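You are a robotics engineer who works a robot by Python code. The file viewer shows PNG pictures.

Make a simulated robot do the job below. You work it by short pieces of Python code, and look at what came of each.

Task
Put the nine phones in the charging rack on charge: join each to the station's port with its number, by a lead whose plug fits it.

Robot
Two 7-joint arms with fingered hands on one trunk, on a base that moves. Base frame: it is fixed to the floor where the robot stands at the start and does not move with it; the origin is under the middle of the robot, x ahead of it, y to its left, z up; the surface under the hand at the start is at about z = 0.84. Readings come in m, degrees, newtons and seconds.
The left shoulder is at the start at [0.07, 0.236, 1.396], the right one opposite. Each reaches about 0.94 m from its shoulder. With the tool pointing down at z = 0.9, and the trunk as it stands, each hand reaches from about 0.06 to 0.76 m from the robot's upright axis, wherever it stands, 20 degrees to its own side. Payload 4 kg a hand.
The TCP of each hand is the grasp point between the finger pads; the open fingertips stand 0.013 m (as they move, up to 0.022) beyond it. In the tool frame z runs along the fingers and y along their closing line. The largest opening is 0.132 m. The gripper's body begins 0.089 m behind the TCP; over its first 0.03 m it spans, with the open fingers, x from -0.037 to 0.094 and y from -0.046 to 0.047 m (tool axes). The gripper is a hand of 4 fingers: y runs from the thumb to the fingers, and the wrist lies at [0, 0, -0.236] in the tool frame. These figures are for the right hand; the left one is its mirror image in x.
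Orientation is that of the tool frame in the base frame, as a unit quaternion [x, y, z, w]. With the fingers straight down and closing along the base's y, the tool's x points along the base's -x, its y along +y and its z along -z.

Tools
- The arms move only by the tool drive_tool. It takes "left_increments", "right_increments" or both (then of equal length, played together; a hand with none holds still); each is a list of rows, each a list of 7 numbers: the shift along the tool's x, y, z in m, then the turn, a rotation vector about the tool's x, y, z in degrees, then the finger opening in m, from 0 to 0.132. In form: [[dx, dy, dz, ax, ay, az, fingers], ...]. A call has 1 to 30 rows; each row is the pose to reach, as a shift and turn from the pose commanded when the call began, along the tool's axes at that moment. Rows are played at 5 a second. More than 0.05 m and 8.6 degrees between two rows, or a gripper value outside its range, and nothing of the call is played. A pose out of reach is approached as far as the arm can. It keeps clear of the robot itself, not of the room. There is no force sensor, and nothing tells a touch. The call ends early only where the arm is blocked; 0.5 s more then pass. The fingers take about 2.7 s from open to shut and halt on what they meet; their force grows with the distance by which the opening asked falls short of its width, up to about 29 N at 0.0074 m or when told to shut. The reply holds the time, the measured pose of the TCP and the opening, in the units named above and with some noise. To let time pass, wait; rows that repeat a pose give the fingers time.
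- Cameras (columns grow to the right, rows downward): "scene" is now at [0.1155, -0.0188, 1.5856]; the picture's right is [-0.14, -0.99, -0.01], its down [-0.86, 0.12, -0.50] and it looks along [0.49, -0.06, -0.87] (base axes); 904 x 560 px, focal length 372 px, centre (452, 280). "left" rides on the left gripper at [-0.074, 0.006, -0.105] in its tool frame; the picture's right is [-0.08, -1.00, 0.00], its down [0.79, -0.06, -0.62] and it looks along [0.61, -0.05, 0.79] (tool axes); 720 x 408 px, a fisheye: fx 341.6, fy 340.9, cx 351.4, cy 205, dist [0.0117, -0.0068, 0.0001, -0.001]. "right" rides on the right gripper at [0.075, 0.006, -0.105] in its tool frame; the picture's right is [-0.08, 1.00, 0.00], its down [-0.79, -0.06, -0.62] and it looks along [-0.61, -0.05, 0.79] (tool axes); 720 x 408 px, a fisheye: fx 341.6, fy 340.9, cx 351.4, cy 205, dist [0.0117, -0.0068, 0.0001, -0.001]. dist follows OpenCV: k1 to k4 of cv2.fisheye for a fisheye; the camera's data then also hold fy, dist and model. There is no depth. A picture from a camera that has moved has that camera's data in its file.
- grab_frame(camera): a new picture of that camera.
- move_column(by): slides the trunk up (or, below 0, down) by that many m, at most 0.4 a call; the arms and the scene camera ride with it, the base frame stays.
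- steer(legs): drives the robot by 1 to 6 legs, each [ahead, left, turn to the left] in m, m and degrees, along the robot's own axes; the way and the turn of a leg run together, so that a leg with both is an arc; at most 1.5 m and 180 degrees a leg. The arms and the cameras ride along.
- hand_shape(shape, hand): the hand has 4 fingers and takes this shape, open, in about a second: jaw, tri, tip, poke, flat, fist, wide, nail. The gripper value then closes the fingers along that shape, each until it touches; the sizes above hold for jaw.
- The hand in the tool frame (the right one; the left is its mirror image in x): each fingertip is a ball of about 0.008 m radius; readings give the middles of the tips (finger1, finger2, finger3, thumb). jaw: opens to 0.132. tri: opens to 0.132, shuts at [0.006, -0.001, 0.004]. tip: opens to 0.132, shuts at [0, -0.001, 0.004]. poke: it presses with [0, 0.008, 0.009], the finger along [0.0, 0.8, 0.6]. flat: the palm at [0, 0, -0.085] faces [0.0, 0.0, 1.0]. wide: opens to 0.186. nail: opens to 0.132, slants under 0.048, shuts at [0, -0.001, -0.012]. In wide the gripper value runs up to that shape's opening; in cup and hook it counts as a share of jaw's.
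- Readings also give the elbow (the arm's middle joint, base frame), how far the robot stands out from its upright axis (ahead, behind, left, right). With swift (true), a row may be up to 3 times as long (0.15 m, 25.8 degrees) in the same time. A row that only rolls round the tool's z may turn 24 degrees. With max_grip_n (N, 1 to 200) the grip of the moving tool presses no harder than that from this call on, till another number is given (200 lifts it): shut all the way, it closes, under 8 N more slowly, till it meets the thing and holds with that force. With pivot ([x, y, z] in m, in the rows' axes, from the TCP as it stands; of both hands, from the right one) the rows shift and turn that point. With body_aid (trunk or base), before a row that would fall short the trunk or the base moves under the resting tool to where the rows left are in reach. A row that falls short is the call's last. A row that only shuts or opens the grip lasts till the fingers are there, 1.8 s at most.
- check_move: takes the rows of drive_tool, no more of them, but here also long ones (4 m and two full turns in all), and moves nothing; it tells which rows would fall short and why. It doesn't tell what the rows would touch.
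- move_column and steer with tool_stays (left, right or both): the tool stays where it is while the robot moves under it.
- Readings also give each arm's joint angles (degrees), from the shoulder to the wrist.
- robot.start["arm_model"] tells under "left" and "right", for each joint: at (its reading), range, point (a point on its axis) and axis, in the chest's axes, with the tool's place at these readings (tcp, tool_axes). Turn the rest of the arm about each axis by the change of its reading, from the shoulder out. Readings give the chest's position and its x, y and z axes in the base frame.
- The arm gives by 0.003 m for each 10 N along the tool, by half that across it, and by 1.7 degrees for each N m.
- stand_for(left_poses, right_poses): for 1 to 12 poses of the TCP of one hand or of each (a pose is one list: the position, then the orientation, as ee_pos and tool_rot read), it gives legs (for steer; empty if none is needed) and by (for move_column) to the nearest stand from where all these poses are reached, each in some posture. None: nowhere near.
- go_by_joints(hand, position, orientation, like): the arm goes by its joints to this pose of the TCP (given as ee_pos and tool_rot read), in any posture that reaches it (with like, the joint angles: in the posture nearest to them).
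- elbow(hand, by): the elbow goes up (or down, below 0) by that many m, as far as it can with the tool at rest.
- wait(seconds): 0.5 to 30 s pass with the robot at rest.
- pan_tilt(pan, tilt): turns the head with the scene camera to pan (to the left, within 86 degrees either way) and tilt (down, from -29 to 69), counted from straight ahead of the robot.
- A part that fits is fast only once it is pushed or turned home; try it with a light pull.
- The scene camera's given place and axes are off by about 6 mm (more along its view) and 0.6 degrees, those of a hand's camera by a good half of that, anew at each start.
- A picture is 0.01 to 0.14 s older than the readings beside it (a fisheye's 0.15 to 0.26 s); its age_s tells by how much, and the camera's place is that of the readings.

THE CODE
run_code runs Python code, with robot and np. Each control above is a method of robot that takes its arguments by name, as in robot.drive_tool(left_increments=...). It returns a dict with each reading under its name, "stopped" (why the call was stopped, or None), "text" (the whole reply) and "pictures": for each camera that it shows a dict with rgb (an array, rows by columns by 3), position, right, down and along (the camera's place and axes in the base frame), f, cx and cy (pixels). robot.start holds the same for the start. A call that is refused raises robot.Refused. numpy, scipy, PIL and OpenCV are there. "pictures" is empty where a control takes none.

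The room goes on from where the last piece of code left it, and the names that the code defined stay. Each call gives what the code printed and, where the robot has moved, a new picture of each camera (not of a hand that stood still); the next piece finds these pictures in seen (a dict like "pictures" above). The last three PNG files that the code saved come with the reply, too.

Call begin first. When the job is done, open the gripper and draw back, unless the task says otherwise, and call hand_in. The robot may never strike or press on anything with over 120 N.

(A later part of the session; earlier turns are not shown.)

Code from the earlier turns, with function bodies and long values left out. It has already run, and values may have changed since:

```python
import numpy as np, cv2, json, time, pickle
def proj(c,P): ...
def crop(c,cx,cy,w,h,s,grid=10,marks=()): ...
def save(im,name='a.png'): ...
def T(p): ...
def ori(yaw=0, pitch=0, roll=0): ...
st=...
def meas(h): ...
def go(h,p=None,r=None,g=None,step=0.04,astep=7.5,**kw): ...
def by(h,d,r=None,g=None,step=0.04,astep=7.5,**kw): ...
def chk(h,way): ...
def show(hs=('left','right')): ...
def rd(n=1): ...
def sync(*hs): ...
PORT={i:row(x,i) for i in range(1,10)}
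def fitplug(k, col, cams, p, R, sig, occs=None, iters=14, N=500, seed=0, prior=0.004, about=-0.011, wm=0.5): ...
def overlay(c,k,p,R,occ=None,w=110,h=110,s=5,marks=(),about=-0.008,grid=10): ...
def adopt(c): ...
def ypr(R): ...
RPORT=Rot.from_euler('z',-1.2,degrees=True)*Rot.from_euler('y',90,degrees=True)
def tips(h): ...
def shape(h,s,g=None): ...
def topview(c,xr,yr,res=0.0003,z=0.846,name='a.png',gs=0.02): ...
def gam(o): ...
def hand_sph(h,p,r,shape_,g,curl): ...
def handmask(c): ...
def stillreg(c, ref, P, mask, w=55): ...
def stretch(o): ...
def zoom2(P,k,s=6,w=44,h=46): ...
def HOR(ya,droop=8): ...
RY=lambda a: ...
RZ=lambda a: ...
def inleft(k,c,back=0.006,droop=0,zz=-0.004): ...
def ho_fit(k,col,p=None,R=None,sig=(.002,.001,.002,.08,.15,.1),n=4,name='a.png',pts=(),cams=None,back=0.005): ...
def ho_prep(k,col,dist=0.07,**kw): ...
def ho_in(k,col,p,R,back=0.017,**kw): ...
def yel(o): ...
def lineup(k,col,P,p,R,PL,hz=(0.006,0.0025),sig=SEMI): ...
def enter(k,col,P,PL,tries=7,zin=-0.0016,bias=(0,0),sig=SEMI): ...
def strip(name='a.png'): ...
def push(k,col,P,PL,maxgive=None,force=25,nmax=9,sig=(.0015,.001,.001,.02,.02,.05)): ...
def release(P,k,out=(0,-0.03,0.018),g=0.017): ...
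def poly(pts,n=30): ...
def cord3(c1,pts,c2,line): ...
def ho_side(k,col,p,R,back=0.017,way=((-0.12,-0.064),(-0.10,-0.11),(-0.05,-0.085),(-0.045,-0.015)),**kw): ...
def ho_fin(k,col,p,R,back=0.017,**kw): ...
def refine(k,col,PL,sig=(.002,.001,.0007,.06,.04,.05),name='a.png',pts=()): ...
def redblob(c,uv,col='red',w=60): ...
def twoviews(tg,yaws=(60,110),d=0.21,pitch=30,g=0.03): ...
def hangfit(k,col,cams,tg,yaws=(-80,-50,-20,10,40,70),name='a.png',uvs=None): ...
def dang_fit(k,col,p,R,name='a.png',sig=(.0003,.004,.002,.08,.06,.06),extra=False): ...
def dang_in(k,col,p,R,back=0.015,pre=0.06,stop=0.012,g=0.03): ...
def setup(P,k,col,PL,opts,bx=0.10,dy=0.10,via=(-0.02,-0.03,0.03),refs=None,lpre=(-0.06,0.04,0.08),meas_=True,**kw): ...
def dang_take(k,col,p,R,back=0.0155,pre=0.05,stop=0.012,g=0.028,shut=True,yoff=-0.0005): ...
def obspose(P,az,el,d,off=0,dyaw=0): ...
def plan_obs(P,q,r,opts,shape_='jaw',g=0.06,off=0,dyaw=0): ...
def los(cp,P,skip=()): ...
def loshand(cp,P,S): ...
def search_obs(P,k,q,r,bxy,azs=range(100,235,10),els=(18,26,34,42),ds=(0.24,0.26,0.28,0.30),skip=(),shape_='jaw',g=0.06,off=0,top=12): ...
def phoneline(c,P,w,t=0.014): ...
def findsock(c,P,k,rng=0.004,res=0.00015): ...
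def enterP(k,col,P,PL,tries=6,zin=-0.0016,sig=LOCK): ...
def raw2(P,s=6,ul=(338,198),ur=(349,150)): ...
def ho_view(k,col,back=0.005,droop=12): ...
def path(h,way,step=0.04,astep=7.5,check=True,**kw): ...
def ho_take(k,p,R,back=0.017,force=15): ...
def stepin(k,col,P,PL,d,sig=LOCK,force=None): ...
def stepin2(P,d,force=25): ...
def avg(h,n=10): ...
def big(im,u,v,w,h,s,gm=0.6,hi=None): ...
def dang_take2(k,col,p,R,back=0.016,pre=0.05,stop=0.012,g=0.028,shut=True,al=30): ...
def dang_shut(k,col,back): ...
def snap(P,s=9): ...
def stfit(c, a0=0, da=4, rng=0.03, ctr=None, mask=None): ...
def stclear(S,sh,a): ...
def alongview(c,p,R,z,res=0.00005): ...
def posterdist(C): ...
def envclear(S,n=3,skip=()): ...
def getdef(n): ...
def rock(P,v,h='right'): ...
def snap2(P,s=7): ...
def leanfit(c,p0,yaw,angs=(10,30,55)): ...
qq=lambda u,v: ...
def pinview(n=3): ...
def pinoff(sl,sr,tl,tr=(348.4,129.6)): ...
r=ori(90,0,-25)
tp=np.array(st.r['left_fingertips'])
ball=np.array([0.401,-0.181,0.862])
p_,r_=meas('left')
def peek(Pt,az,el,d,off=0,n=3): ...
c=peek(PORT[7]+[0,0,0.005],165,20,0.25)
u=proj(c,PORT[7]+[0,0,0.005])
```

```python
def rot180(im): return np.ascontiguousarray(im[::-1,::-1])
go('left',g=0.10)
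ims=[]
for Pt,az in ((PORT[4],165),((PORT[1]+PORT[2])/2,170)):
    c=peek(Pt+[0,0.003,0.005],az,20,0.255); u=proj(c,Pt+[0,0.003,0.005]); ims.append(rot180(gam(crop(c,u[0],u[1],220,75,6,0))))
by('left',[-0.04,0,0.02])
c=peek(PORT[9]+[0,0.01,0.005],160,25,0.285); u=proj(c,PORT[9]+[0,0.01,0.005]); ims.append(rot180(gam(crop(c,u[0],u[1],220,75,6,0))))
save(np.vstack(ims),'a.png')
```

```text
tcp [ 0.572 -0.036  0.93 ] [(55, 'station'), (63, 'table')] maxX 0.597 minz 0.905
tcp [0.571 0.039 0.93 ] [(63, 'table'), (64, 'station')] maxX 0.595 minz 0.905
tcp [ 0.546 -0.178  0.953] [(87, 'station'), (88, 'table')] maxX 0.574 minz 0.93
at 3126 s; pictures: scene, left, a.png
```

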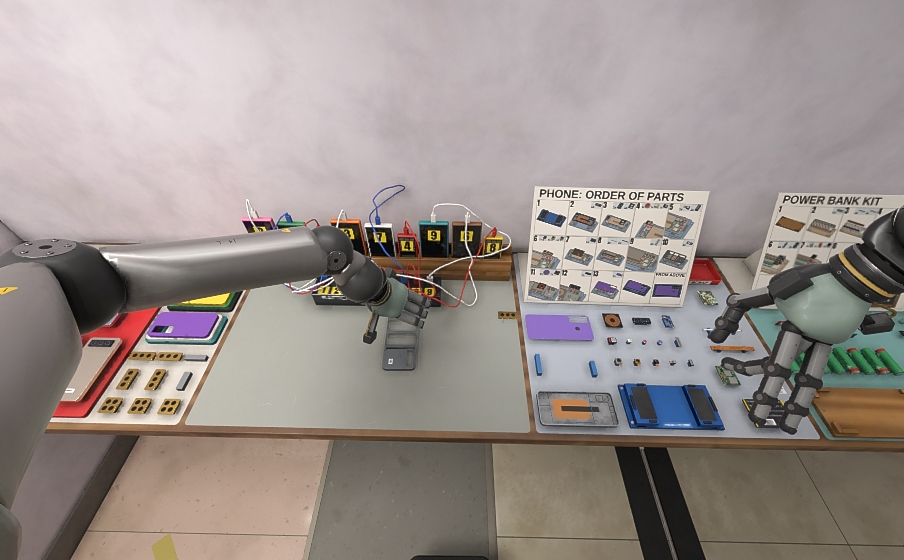

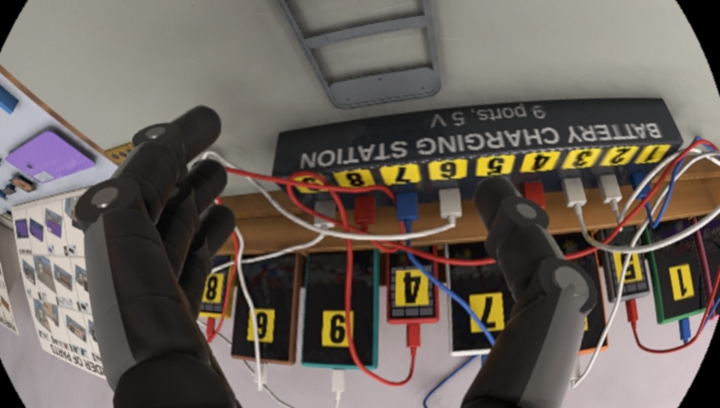

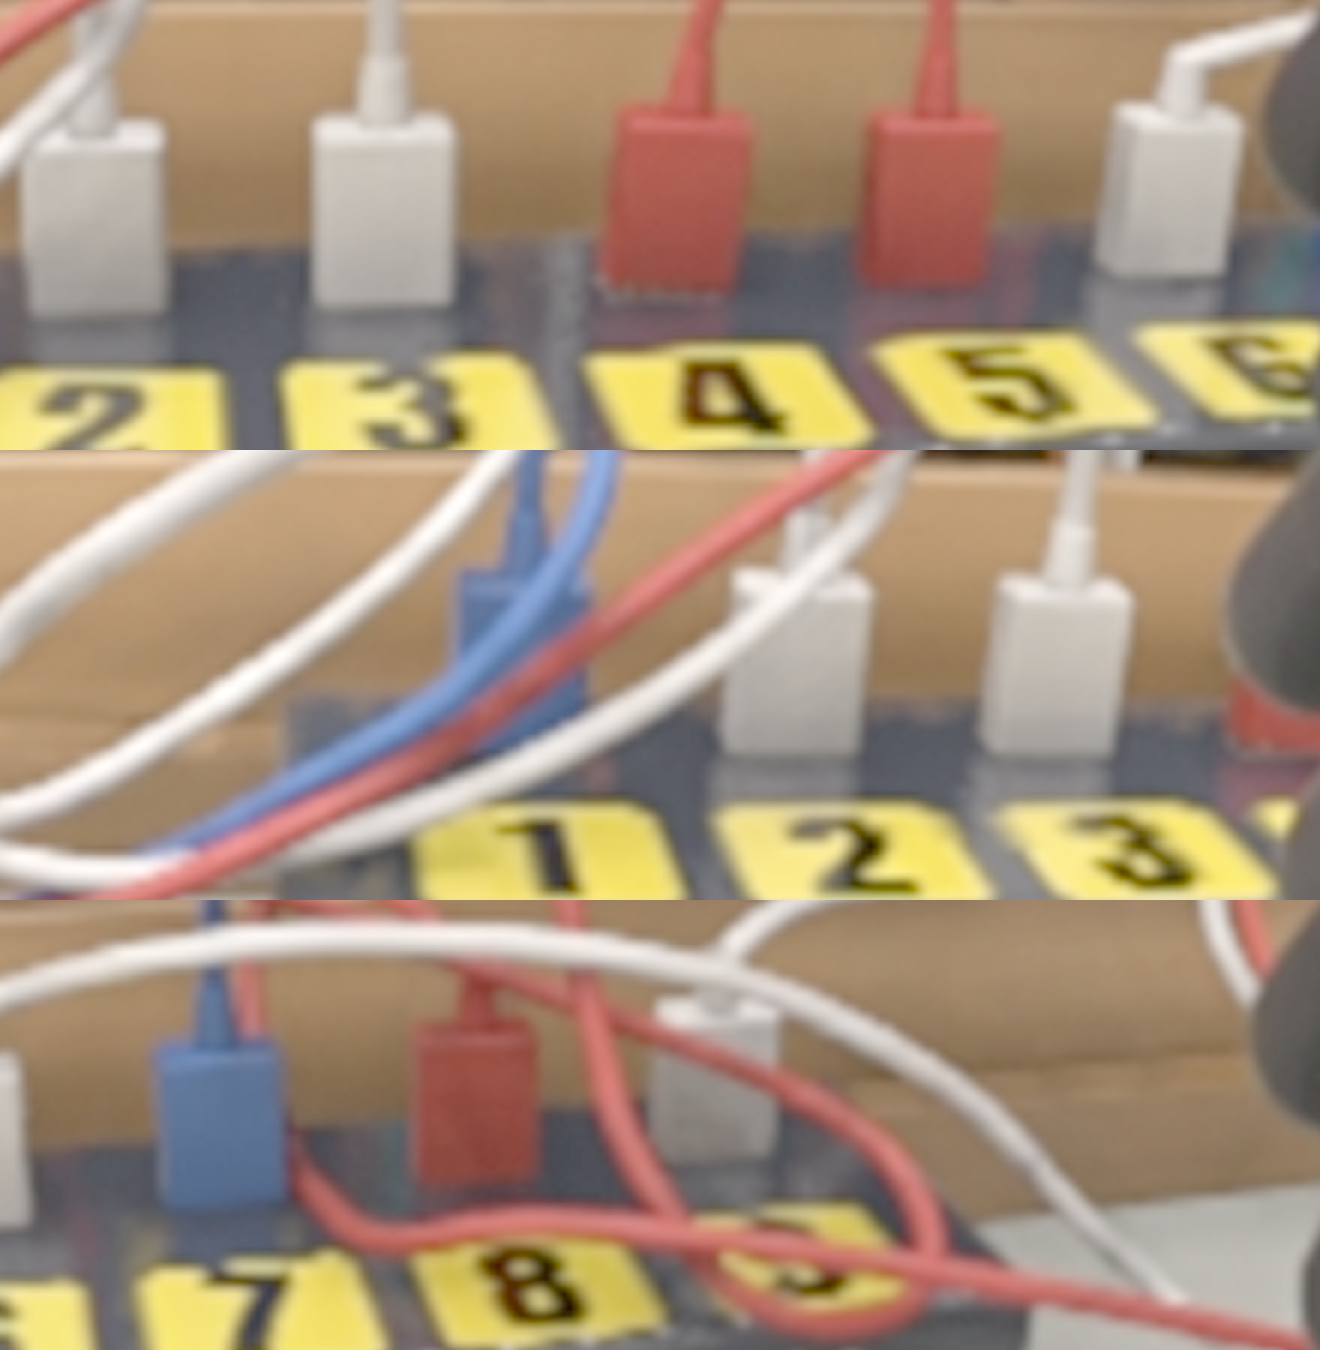

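```python
by('left',[-0.01,0.05,0.0])
ims=[]
for az,el,d in ((175,8,0.215),(140,10,0.25)):
    c=peek(PORT[4]+[0,0.005,0.008],az,el,d,n=5); u=proj(c,PORT[4]+[0,0.005,0.012]); ims.append(rot180(gam(crop(c,u[0],u[1],165,75,8,0))))
save(np.vstack(ims),'a.png')
```

```text
tcp [ 0.602 -0.057  0.902] [(22, 'station'), (31, 'table')] maxX 0.627 minz 0.873
tcp [0.599 0.012 0.911] [(11, 'station'), (41, 'table')] maxX 0.641 minz 0.883
at 3131 s; pictures: scene, left, a.png
```

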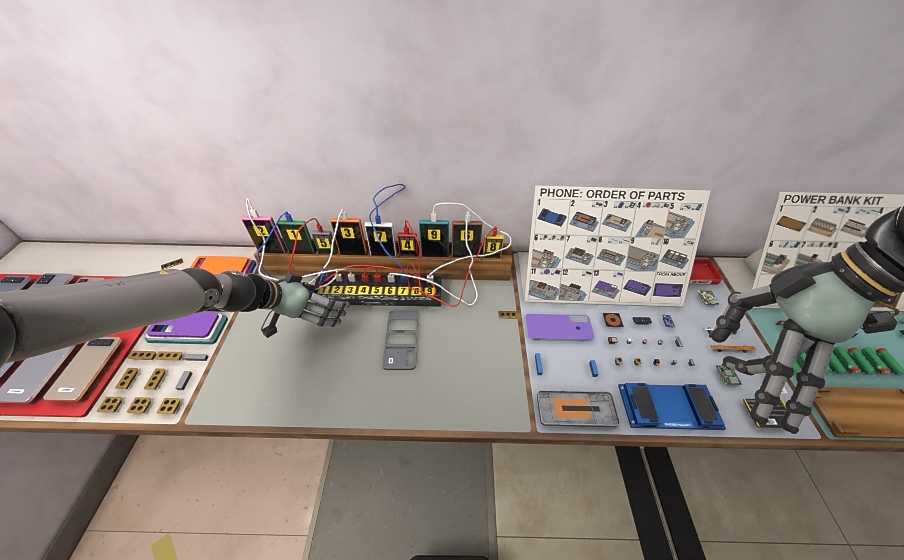

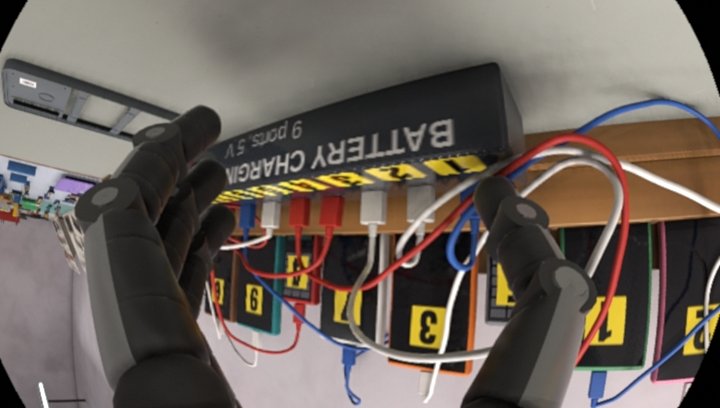

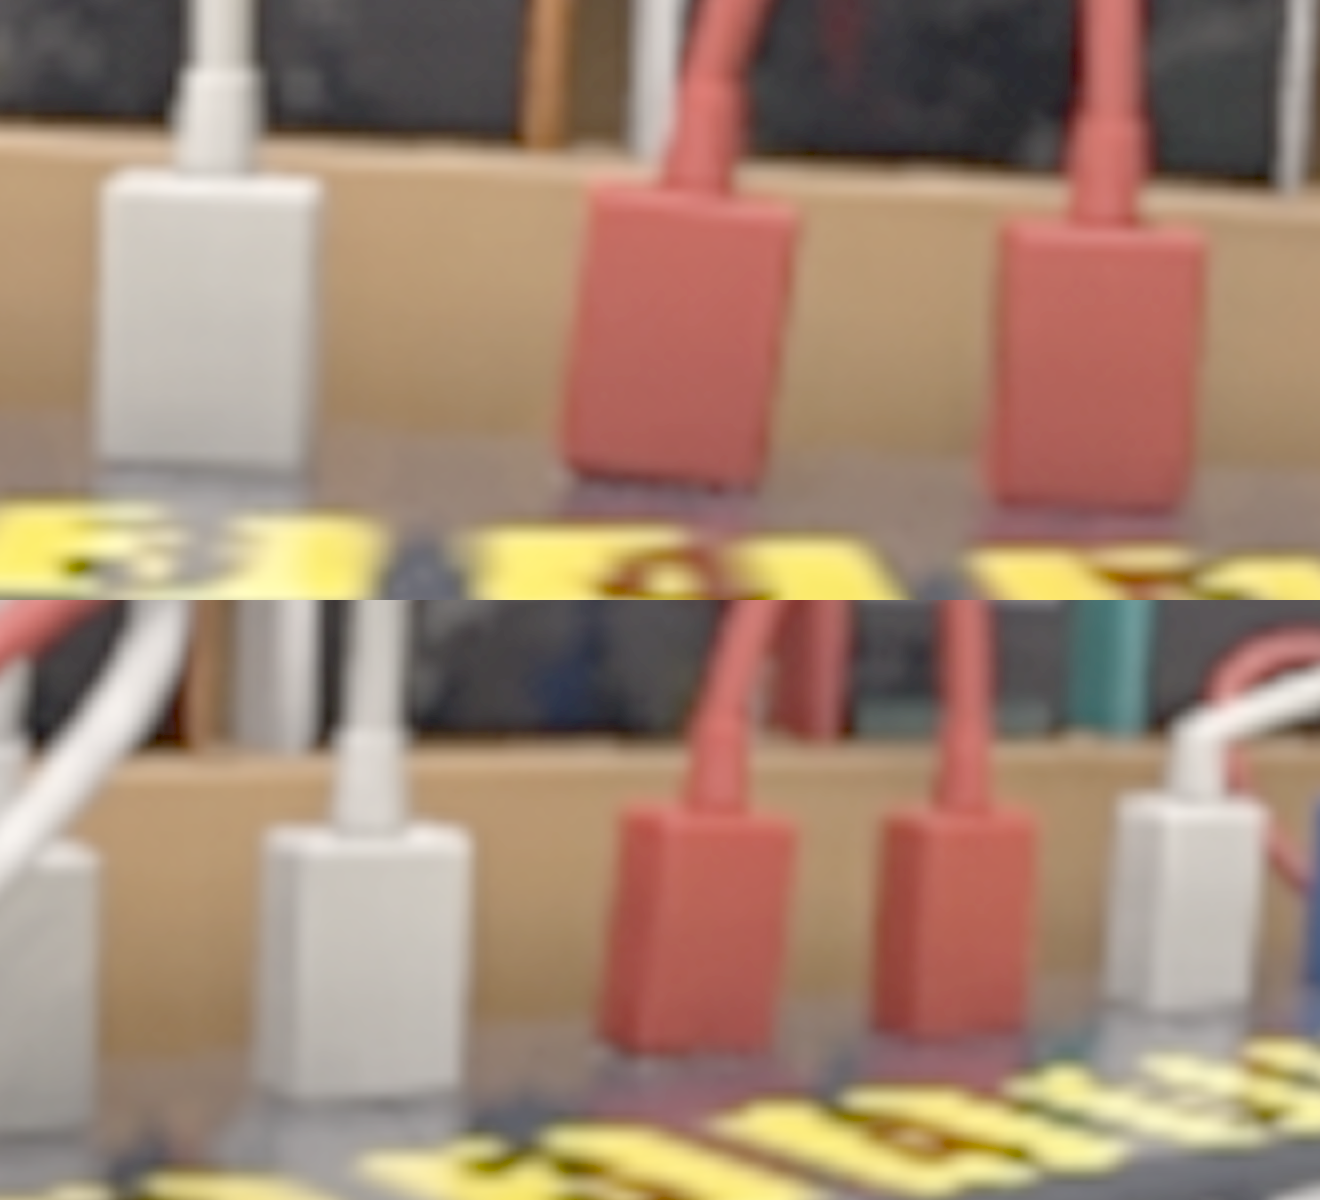

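```python
cA=c
by('left',[-0.05,0.0,0.015],step=0.015)
pl,rl=obspose(PORT[4]+[0,0,0.03],175,35,0.27); go('left',pl,rl,step=0.025); cB=look('left',3)
save(np.vstack([crop(cA,350,240,220,130,4,20),crop(cB,350,195,220,130,4,20)]),'a.png')
sync('right'); go('right',(0.36,-0.50,1.10),ori(90,0)); shape('right','poke'); rd(); print(tips('right'))
```

```text
(0.0, [[23, 10, -33], [0, 11, -34], [-23, 11, -32], [0, 0, 4]])
at 3139 s; pictures: scene, right, left, a.png
```

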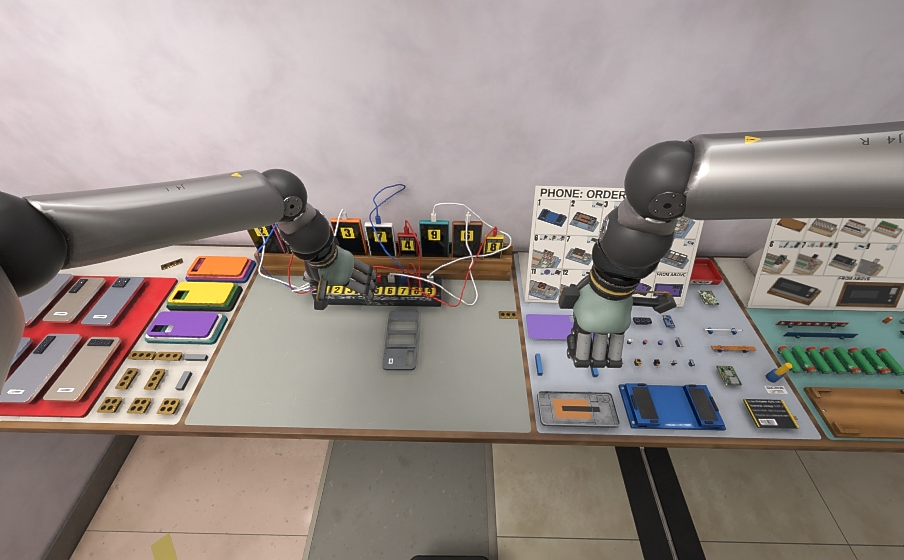

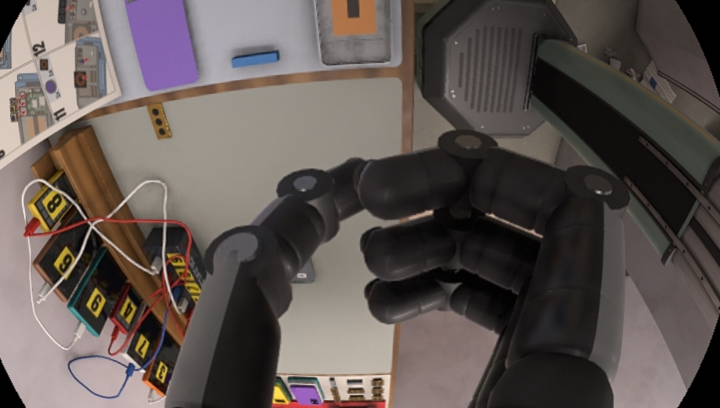

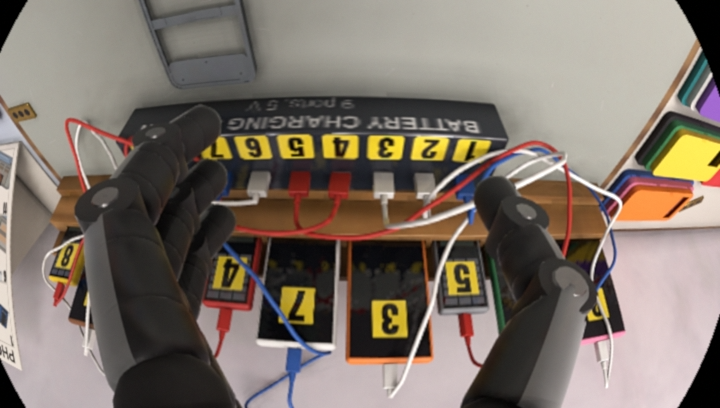

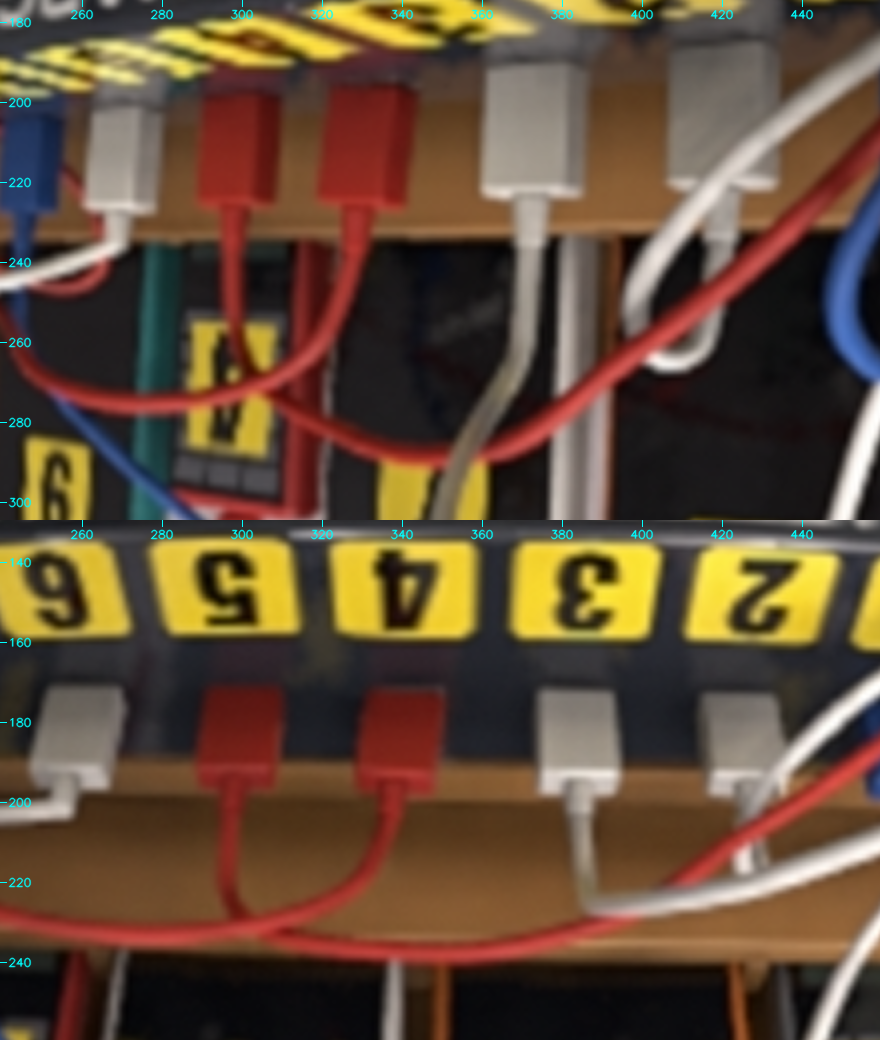

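```python
shape('right','jaw',0.06); go('right',(0.33,-0.56,1.15),ori(85,10))
print(ypr(RPORT), np.round(RPORT.as_matrix(),2))
res={}
for n,cl_ in ((4,'red'),(5,'red'),(3,'none')):
    p0=PORT[n]+[-0.003,0.002,-0.002]
    o=max((fitplug('A',cl_,[cA,cB],p0,RPORT,[.003,.003,.003,.03,.03,.04],seed=s,N=400) for s in range(3)),key=lambda t:t[2]); res[n]=o
    print(n,np.round(o[0],4),np.round((o[1]*RPORT.inv()).as_rotvec(degrees=True),1),round(o[2],2))
save(np.vstack([np.hstack([overlay(c,'A',res[n][0],res[n][1],None,w=60,h=70,s=7,about=-0.012) for n in (5,4,3)]) for c in (cA,cB)]),'a.png')
```

```text
solution.py:74: UserWarning: Gimbal lock detected. Setting third angle to zero since it is not possible to uniquely determine all angles.
[-1.2 90.   0. ] [[ 0.    0.02  1.  ]
 [-0.    1.   -0.02]
 [-1.    0.    0.  ]]
4 [ 0.6825 -0.0709  0.8867] [ 5.1 -0.4 -2. ] 1.95
5 [ 0.6824 -0.1051  0.8853] [ 0.   1.1 -1.6] 2.0
3 [ 0.6835 -0.0368  0.8869] [ 0.6  1.7 -2. ] 2.39
at 3144 s; pictures: scene, right, a.png
```

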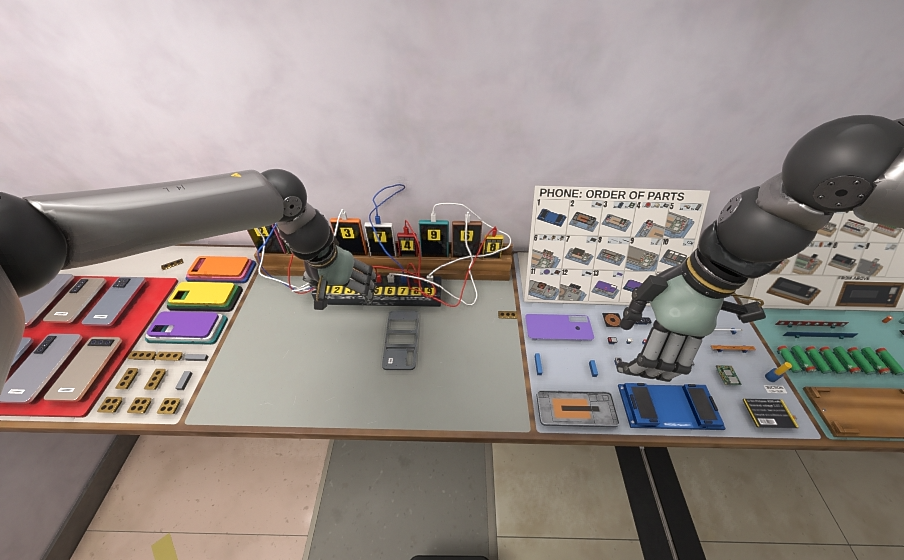

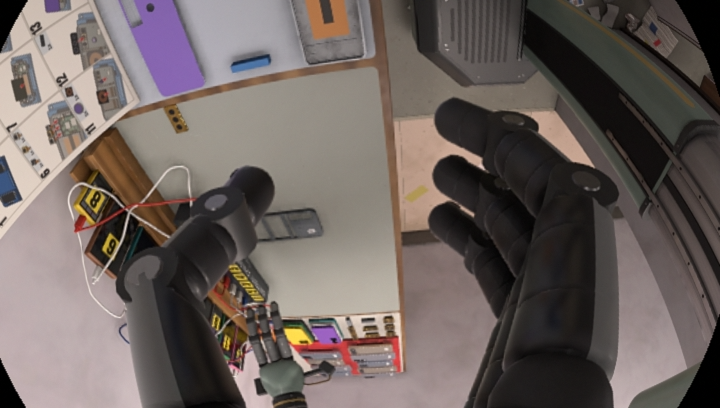

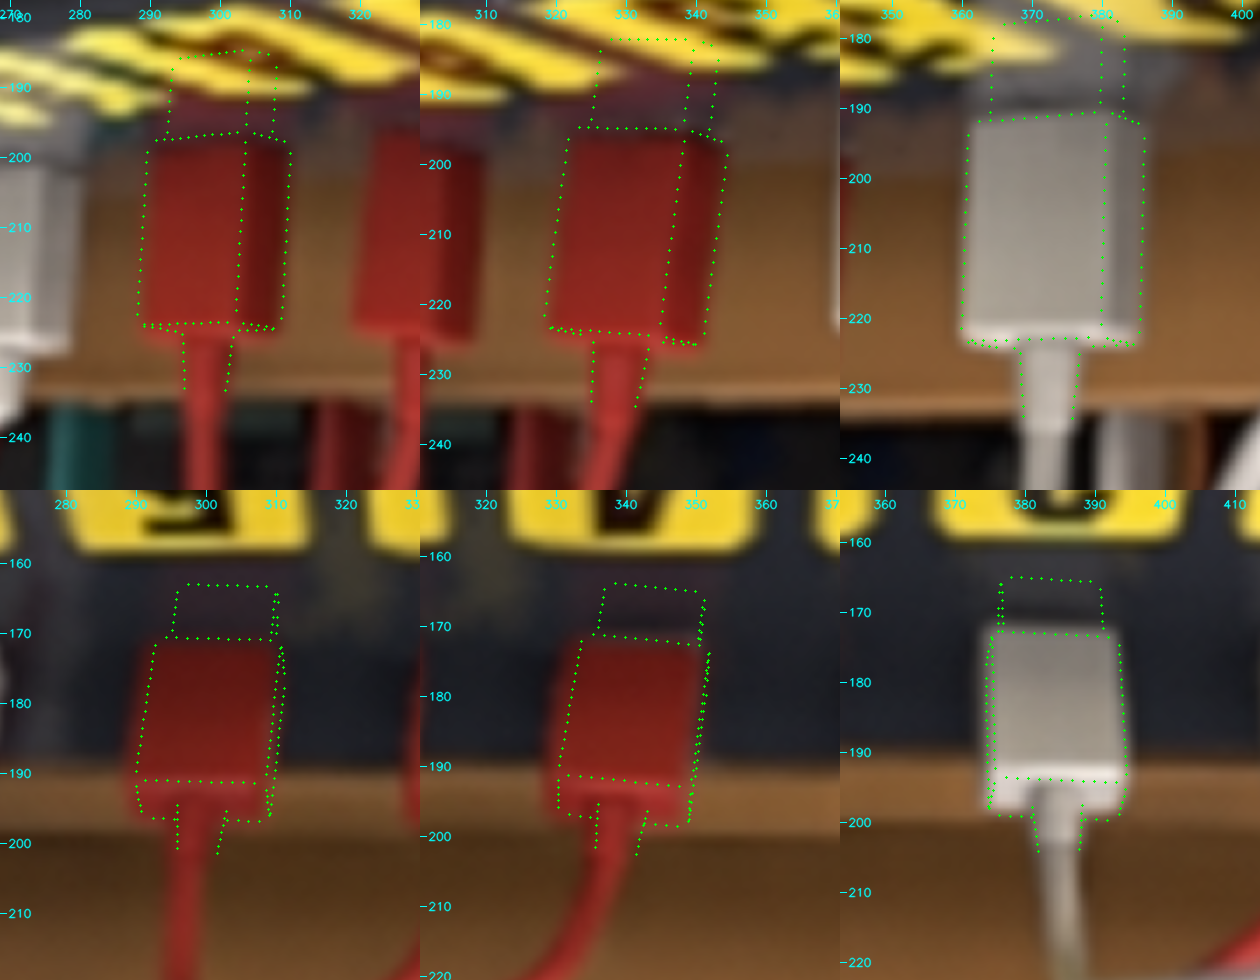

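```python
go('left',(0.52,-0.06,0.98),ori(178,-35)); shape('left','poke'); rd(); print(tips('left'))
r=ori(180,-55); tp=np.array(st.r['left_fingertips'][3]); ball=np.array([0.6795,-0.0615,0.9167]); q=ball-T(r.apply(tp))
pts_={'j2':(0,-0.019,-0.012),'j3':(0,-0.038,-0.045),'cam':(-0.082,0.006,-0.112),'palm':(0,0,-0.125),'wrist':(0,0,-0.236),'kn_up':(0.023,0.058,-0.025),'kn_lo':(-0.023,0.058,-0.025),'mid_up':(0.023,0.035,-0.022),'mid_lo':(-0.023,0.035,-0.022),'tip_lo':(-0.023,0.011,-0.033)}
for a,v in pts_.items(): print(a,np.round(q+T(r.apply(v)),3))
print(chk('left',[(q+[-0.04,0,0.02],r),(q,r)])[:200])
sync('left'); go('left',q+[-0.035,0,0.012],r,step=0.02); c=look('left',3); show()
save(gam(crop(c,350,190,200,150,5,20,marks=[proj(c,np.array([0.6825,-0.0652,0.9085])),proj(c,c['tp']+c['tr'].apply(tp))])),'a.png')
```

```text
(0.0002, [[-23, 11, -33], [-1, 11, -33], [24, 10, -34], [0, 0, 3]])
j2 [ 0.667 -0.043  0.926]
j3 [ 0.64  -0.024  0.945]
cam [ 0.538 -0.068  0.916]
palm [ 0.575 -0.062  0.991]
wrist [ 0.484 -0.062  1.054]
kn_up [ 0.67  -0.12   0.952]
kn_lo [ 0.643 -0.12   0.914]
mid_up [ 0.672 -0.097  0.95 ]
mid_lo [ 0.646 -0.097  0.913]
tip_lo [ 0.637 -0.073  0.919]
every row is in reach
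left fingertips at the last pose, as now bent (base frame): [[0.587, -0.256, 0.918], [0.599, -0.26, 0.937], [0.612, -0.264, 0.956], [0.631, -0.258, 0.916]]
left T [ 0.6414 -0.0644  0.9284] err mm [-0.7 -2.8 -2.5] deg [ 0.1 -0.  -0.1] gap 0.0002 J [72.1, 35.0, -120.4, 77.5, 1.7, -39.6, 23.1] elb [0.25 0.11 1.31]
right T [ 0.3289 -0.5614  1.1505] err mm [-1.1 -1.4  0.5] deg [-0.1 -0.2 -0.2] gap 0.0596 J [120.9, 63.8, -119.7, 126.1, -71.1, 13.8, -23.7] elb [ 0.12 -0.84  1.49]
at 3149 s; pictures: scene, left, a.png
```

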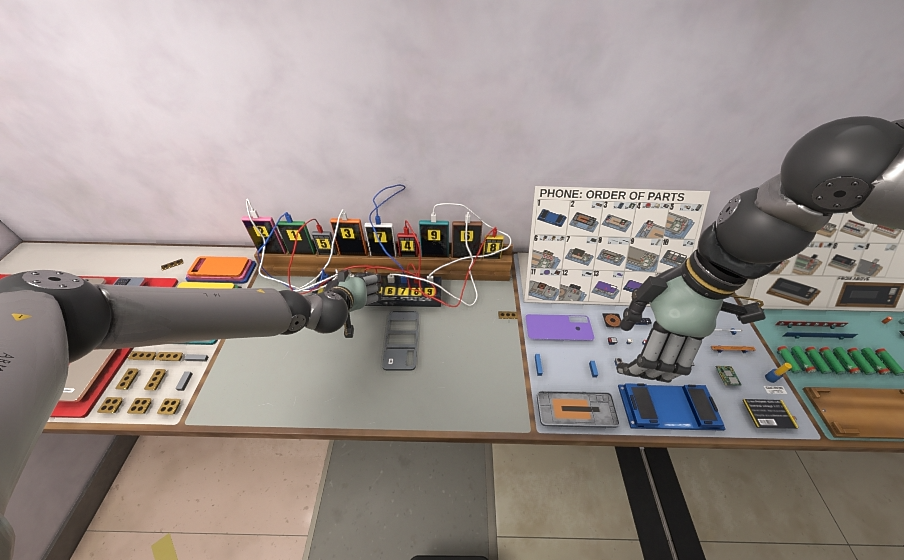

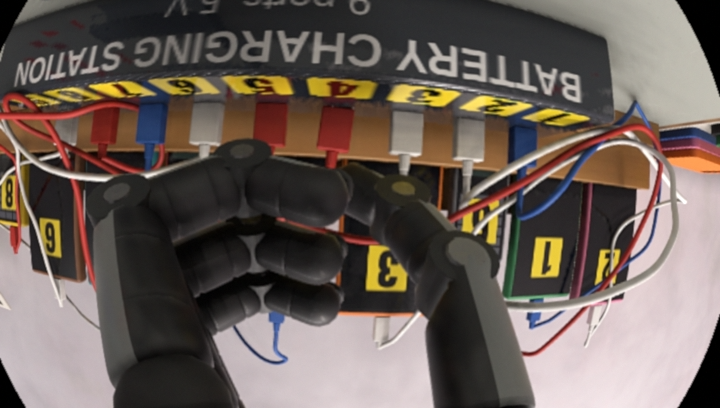

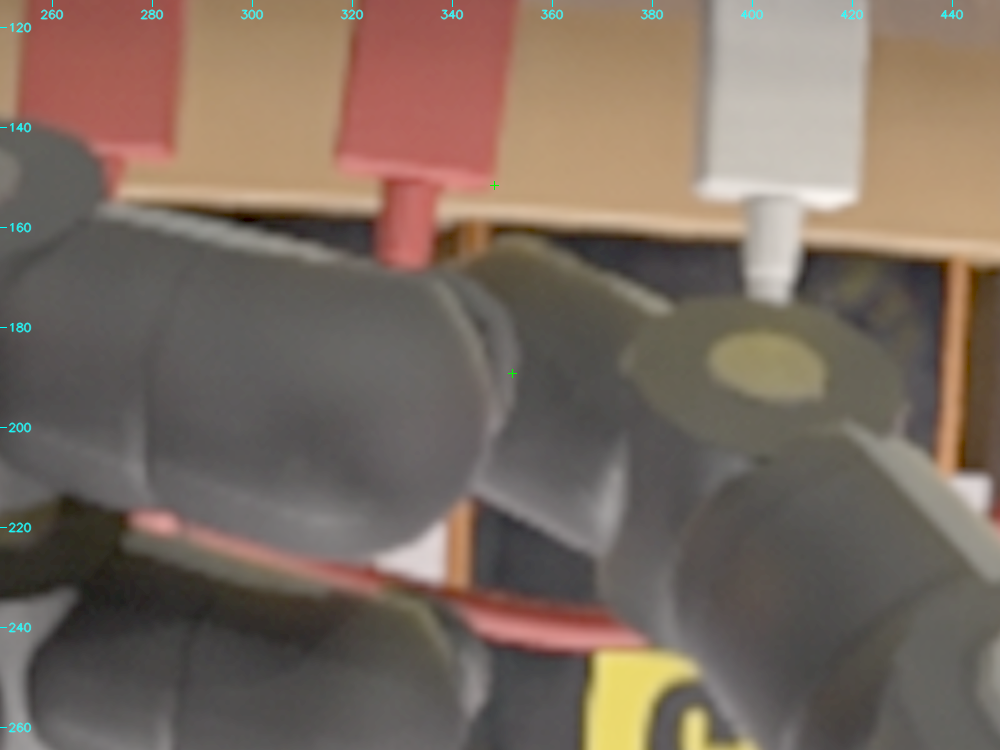

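```python
adopt(c); ball=np.array([0.6787,-0.0607,0.9174]); q=ball-T(r.apply(tp))
go('left',q+[-0.012,0,0.005],r,step=0.008); c=look('left'); adopt(c); go('left',q+[0,0,0.004],r,step=0.004); c=look('left',3)
print(np.round(c['tp']+c['tr'].apply(st.r['left_fingertips'][3]),4)); show()
o=fitplug('A','red',[c],res[4][0],res[4][1],[.001,.002,.002,.01,.01,.03],seed=0,N=400); print(o[0],np.round((o[1]*RPORT.inv()).as_rotvec(degrees=True),1),o[2])
def v4(c): return rot180(gam(crop(c,345,150,130,110,4,0)))
st.ims=[v4(c)]; save(gam(overlay(c,'A',o[0],o[1],None,w=160,h=130,s=6,about=-0.02)),'a.png')
```

```text
[ 0.6798 -0.0611  0.9191]
left T [ 0.6767 -0.0601  0.9209] err mm [ 0.4  0.7 -2.7] deg [-0.1  0.  -0.2] gap 0.0002 J [70.5, 31.1, -118.3, 67.5, 0.0, -33.5, 23.7] elb [0.26 0.09 1.3 ]
right T [ 0.3289 -0.5613  1.1506] err mm [-1.1 -1.3  0.6] deg [-0.1 -0.2 -0. ] gap 0.0596 J [120.9, 63.8, -119.7, 126.1, -71.2, 13.8, -23.7] elb [ 0.12 -0.84  1.49]
[ 0.677  -0.0719  0.8872] [ 4.3 -0.2 -1.9] 1.2331871520274127
at 3152 s; pictures: scene, left, a.png
```

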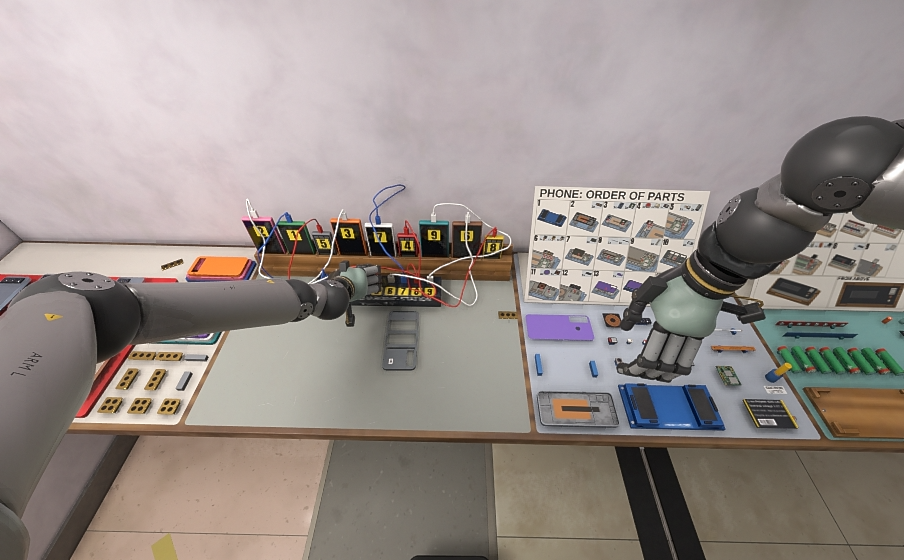

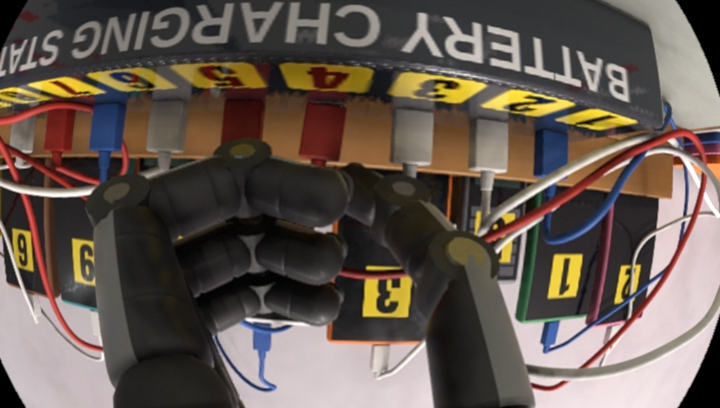

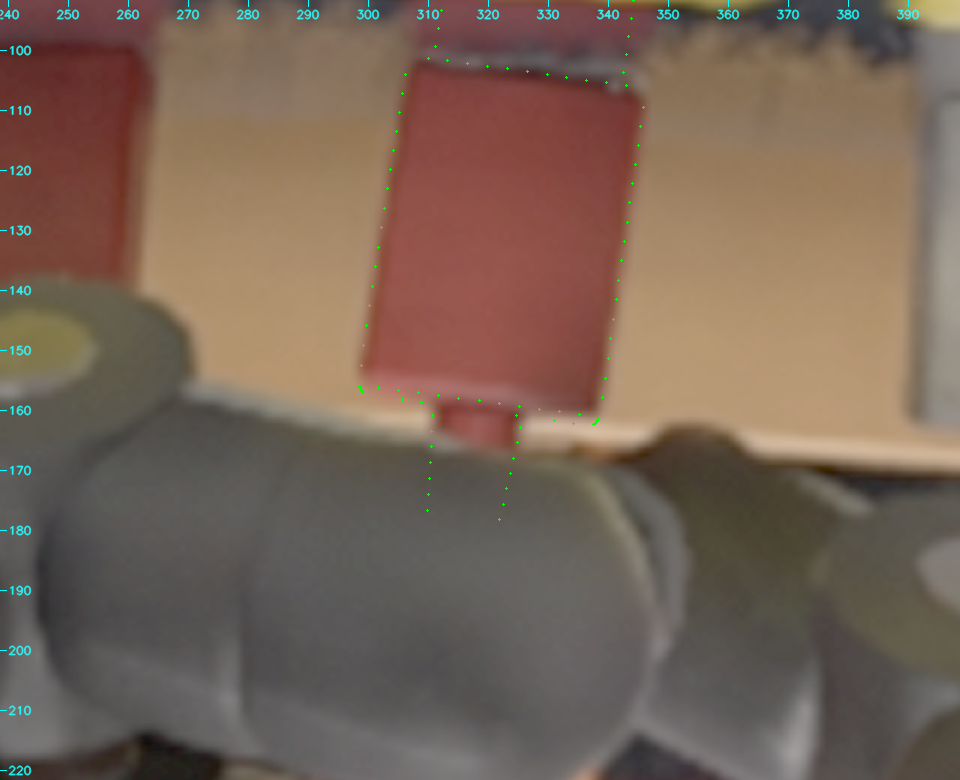

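```python
g0=T(meas('left')[0]-st.cmd['left'][0])
def press(d):
    by('left',d,step=0.003); c=look('left',3); st.ims.append(v4(c)); dz=T(meas('left')[0]-st.cmd['left'][0])-g0
    print('give',np.round(dz*1000,1),'z',round(c['tp'][2]*1000,1),tips('left')[1][3]); return c
def v4(c): return rot180(gam(crop(c,335,140,90,110,4,0)))
st.ims=[v4(c)]
for d in ([0,-0.0008,-0.002],[0,0,-0.0015],[0,0,-0.0015]): c=press(d)
strip('a.png')
```

```text
give [-0.3  0.8  0.9] z 920.0 [0, 1, 4]
give [-0.2  1.2  2. ] z 919.4 [0, 1, 4]
give [-1.3  0.1  2.4] z 917.7 [0, 1, 4]
at 3155 s; pictures: scene, left, a.png
```

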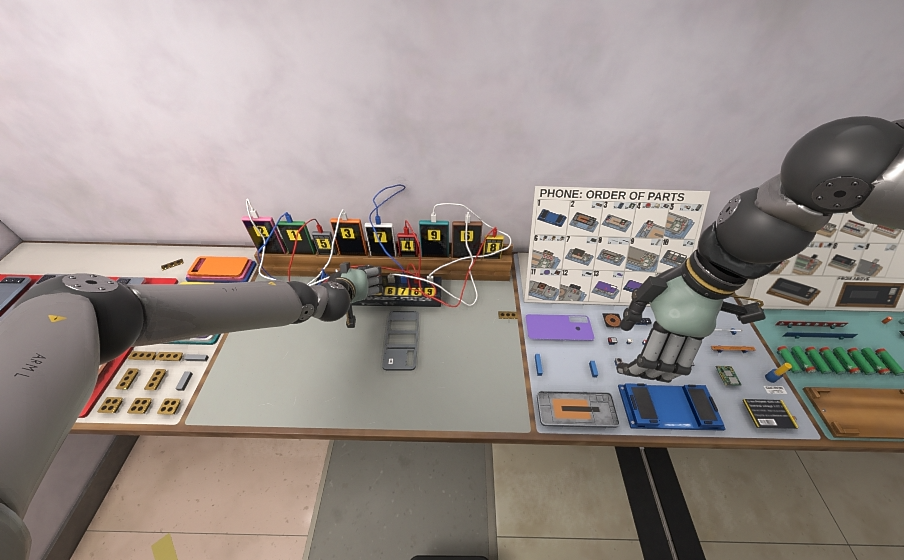

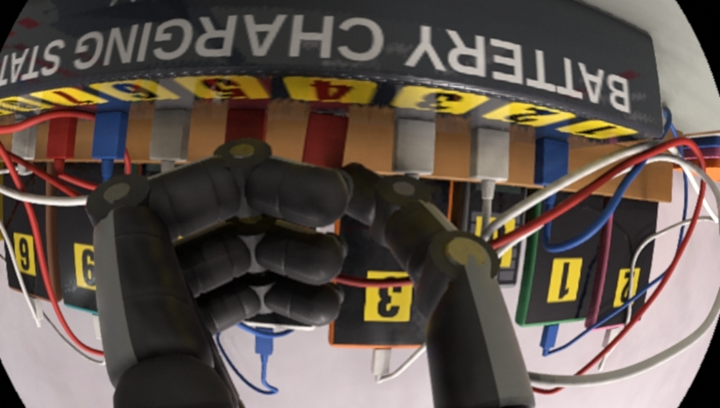

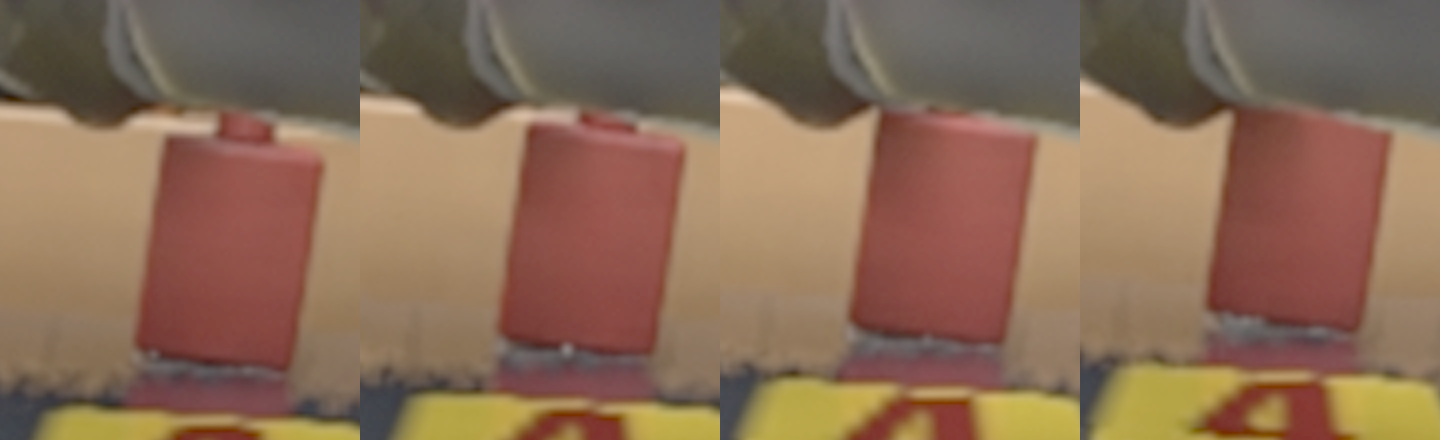

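```python
st.ims=st.ims[-1:]
for d in ([0,0,-0.0015],[0,0,-0.0015],[0,0,-0.0015]): c=press(d)
strip('a.png')
```

```text
give [-0.9  0.4  2.4] z 917.1 [1, 0, 2]
give [-1.   0.2  4. ] z 916.7 [1, 0, 4]
give [-0.8 -0.5  1.8] z 913.6 [0, -1, 3]
at 3158 s; pictures: scene, left, a.png
```

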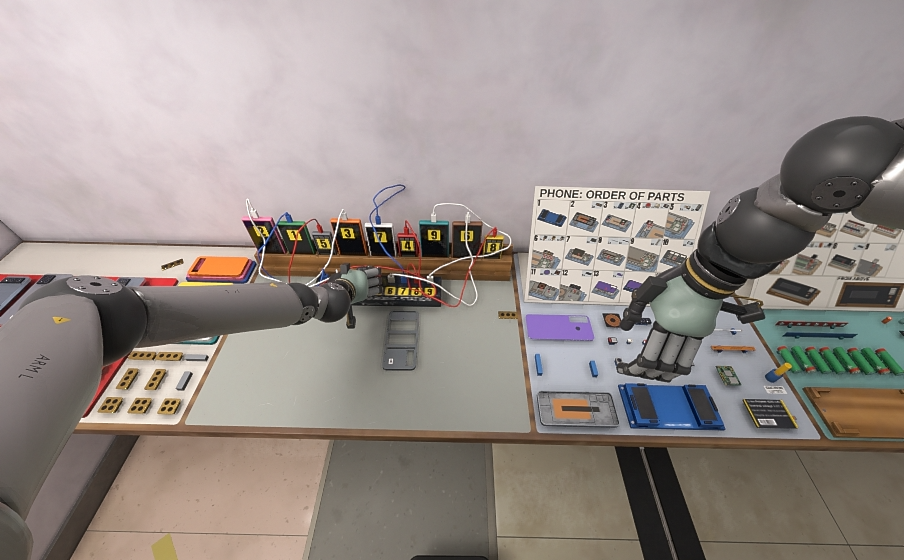

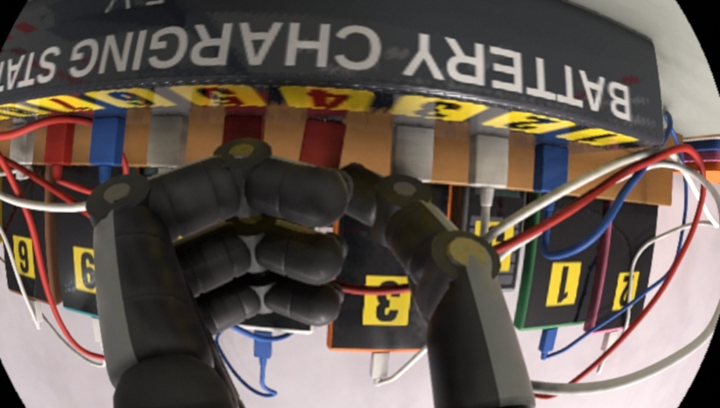

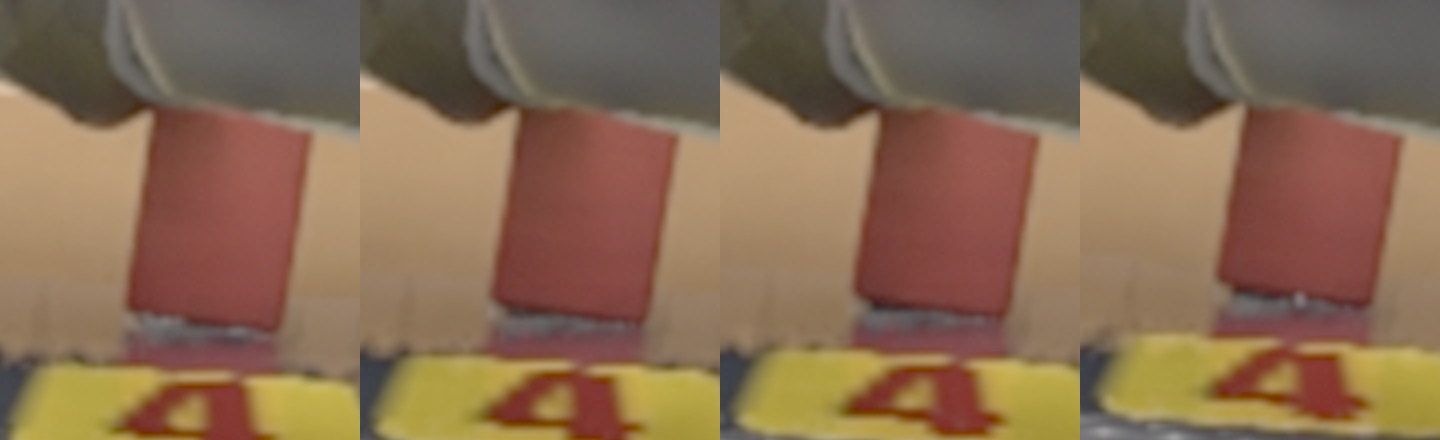

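```python
by('left',[0,0.002,0.005],step=0.003); by('left',[-0.003,0,0.007],step=0.004); c=look('left',3); st.ims=[v4(c)]
o=fitplug('A','red',[c],res[4][0],res[4][1],[.001,.002,.002,.01,.01,.03],seed=0,N=400); print(o[0],np.round((o[1]*RPORT.inv()).as_rotvec(degrees=True),1),o[2])
save(rot180(gam(crop(c,340,130,260,110,5,0))),'a.png')
```

```text
[ 0.6768 -0.0716  0.8884] [ 5.9 -0.4 -2. ] 1.2659568436099122
at 3161 s; pictures: scene, left, a.png
```

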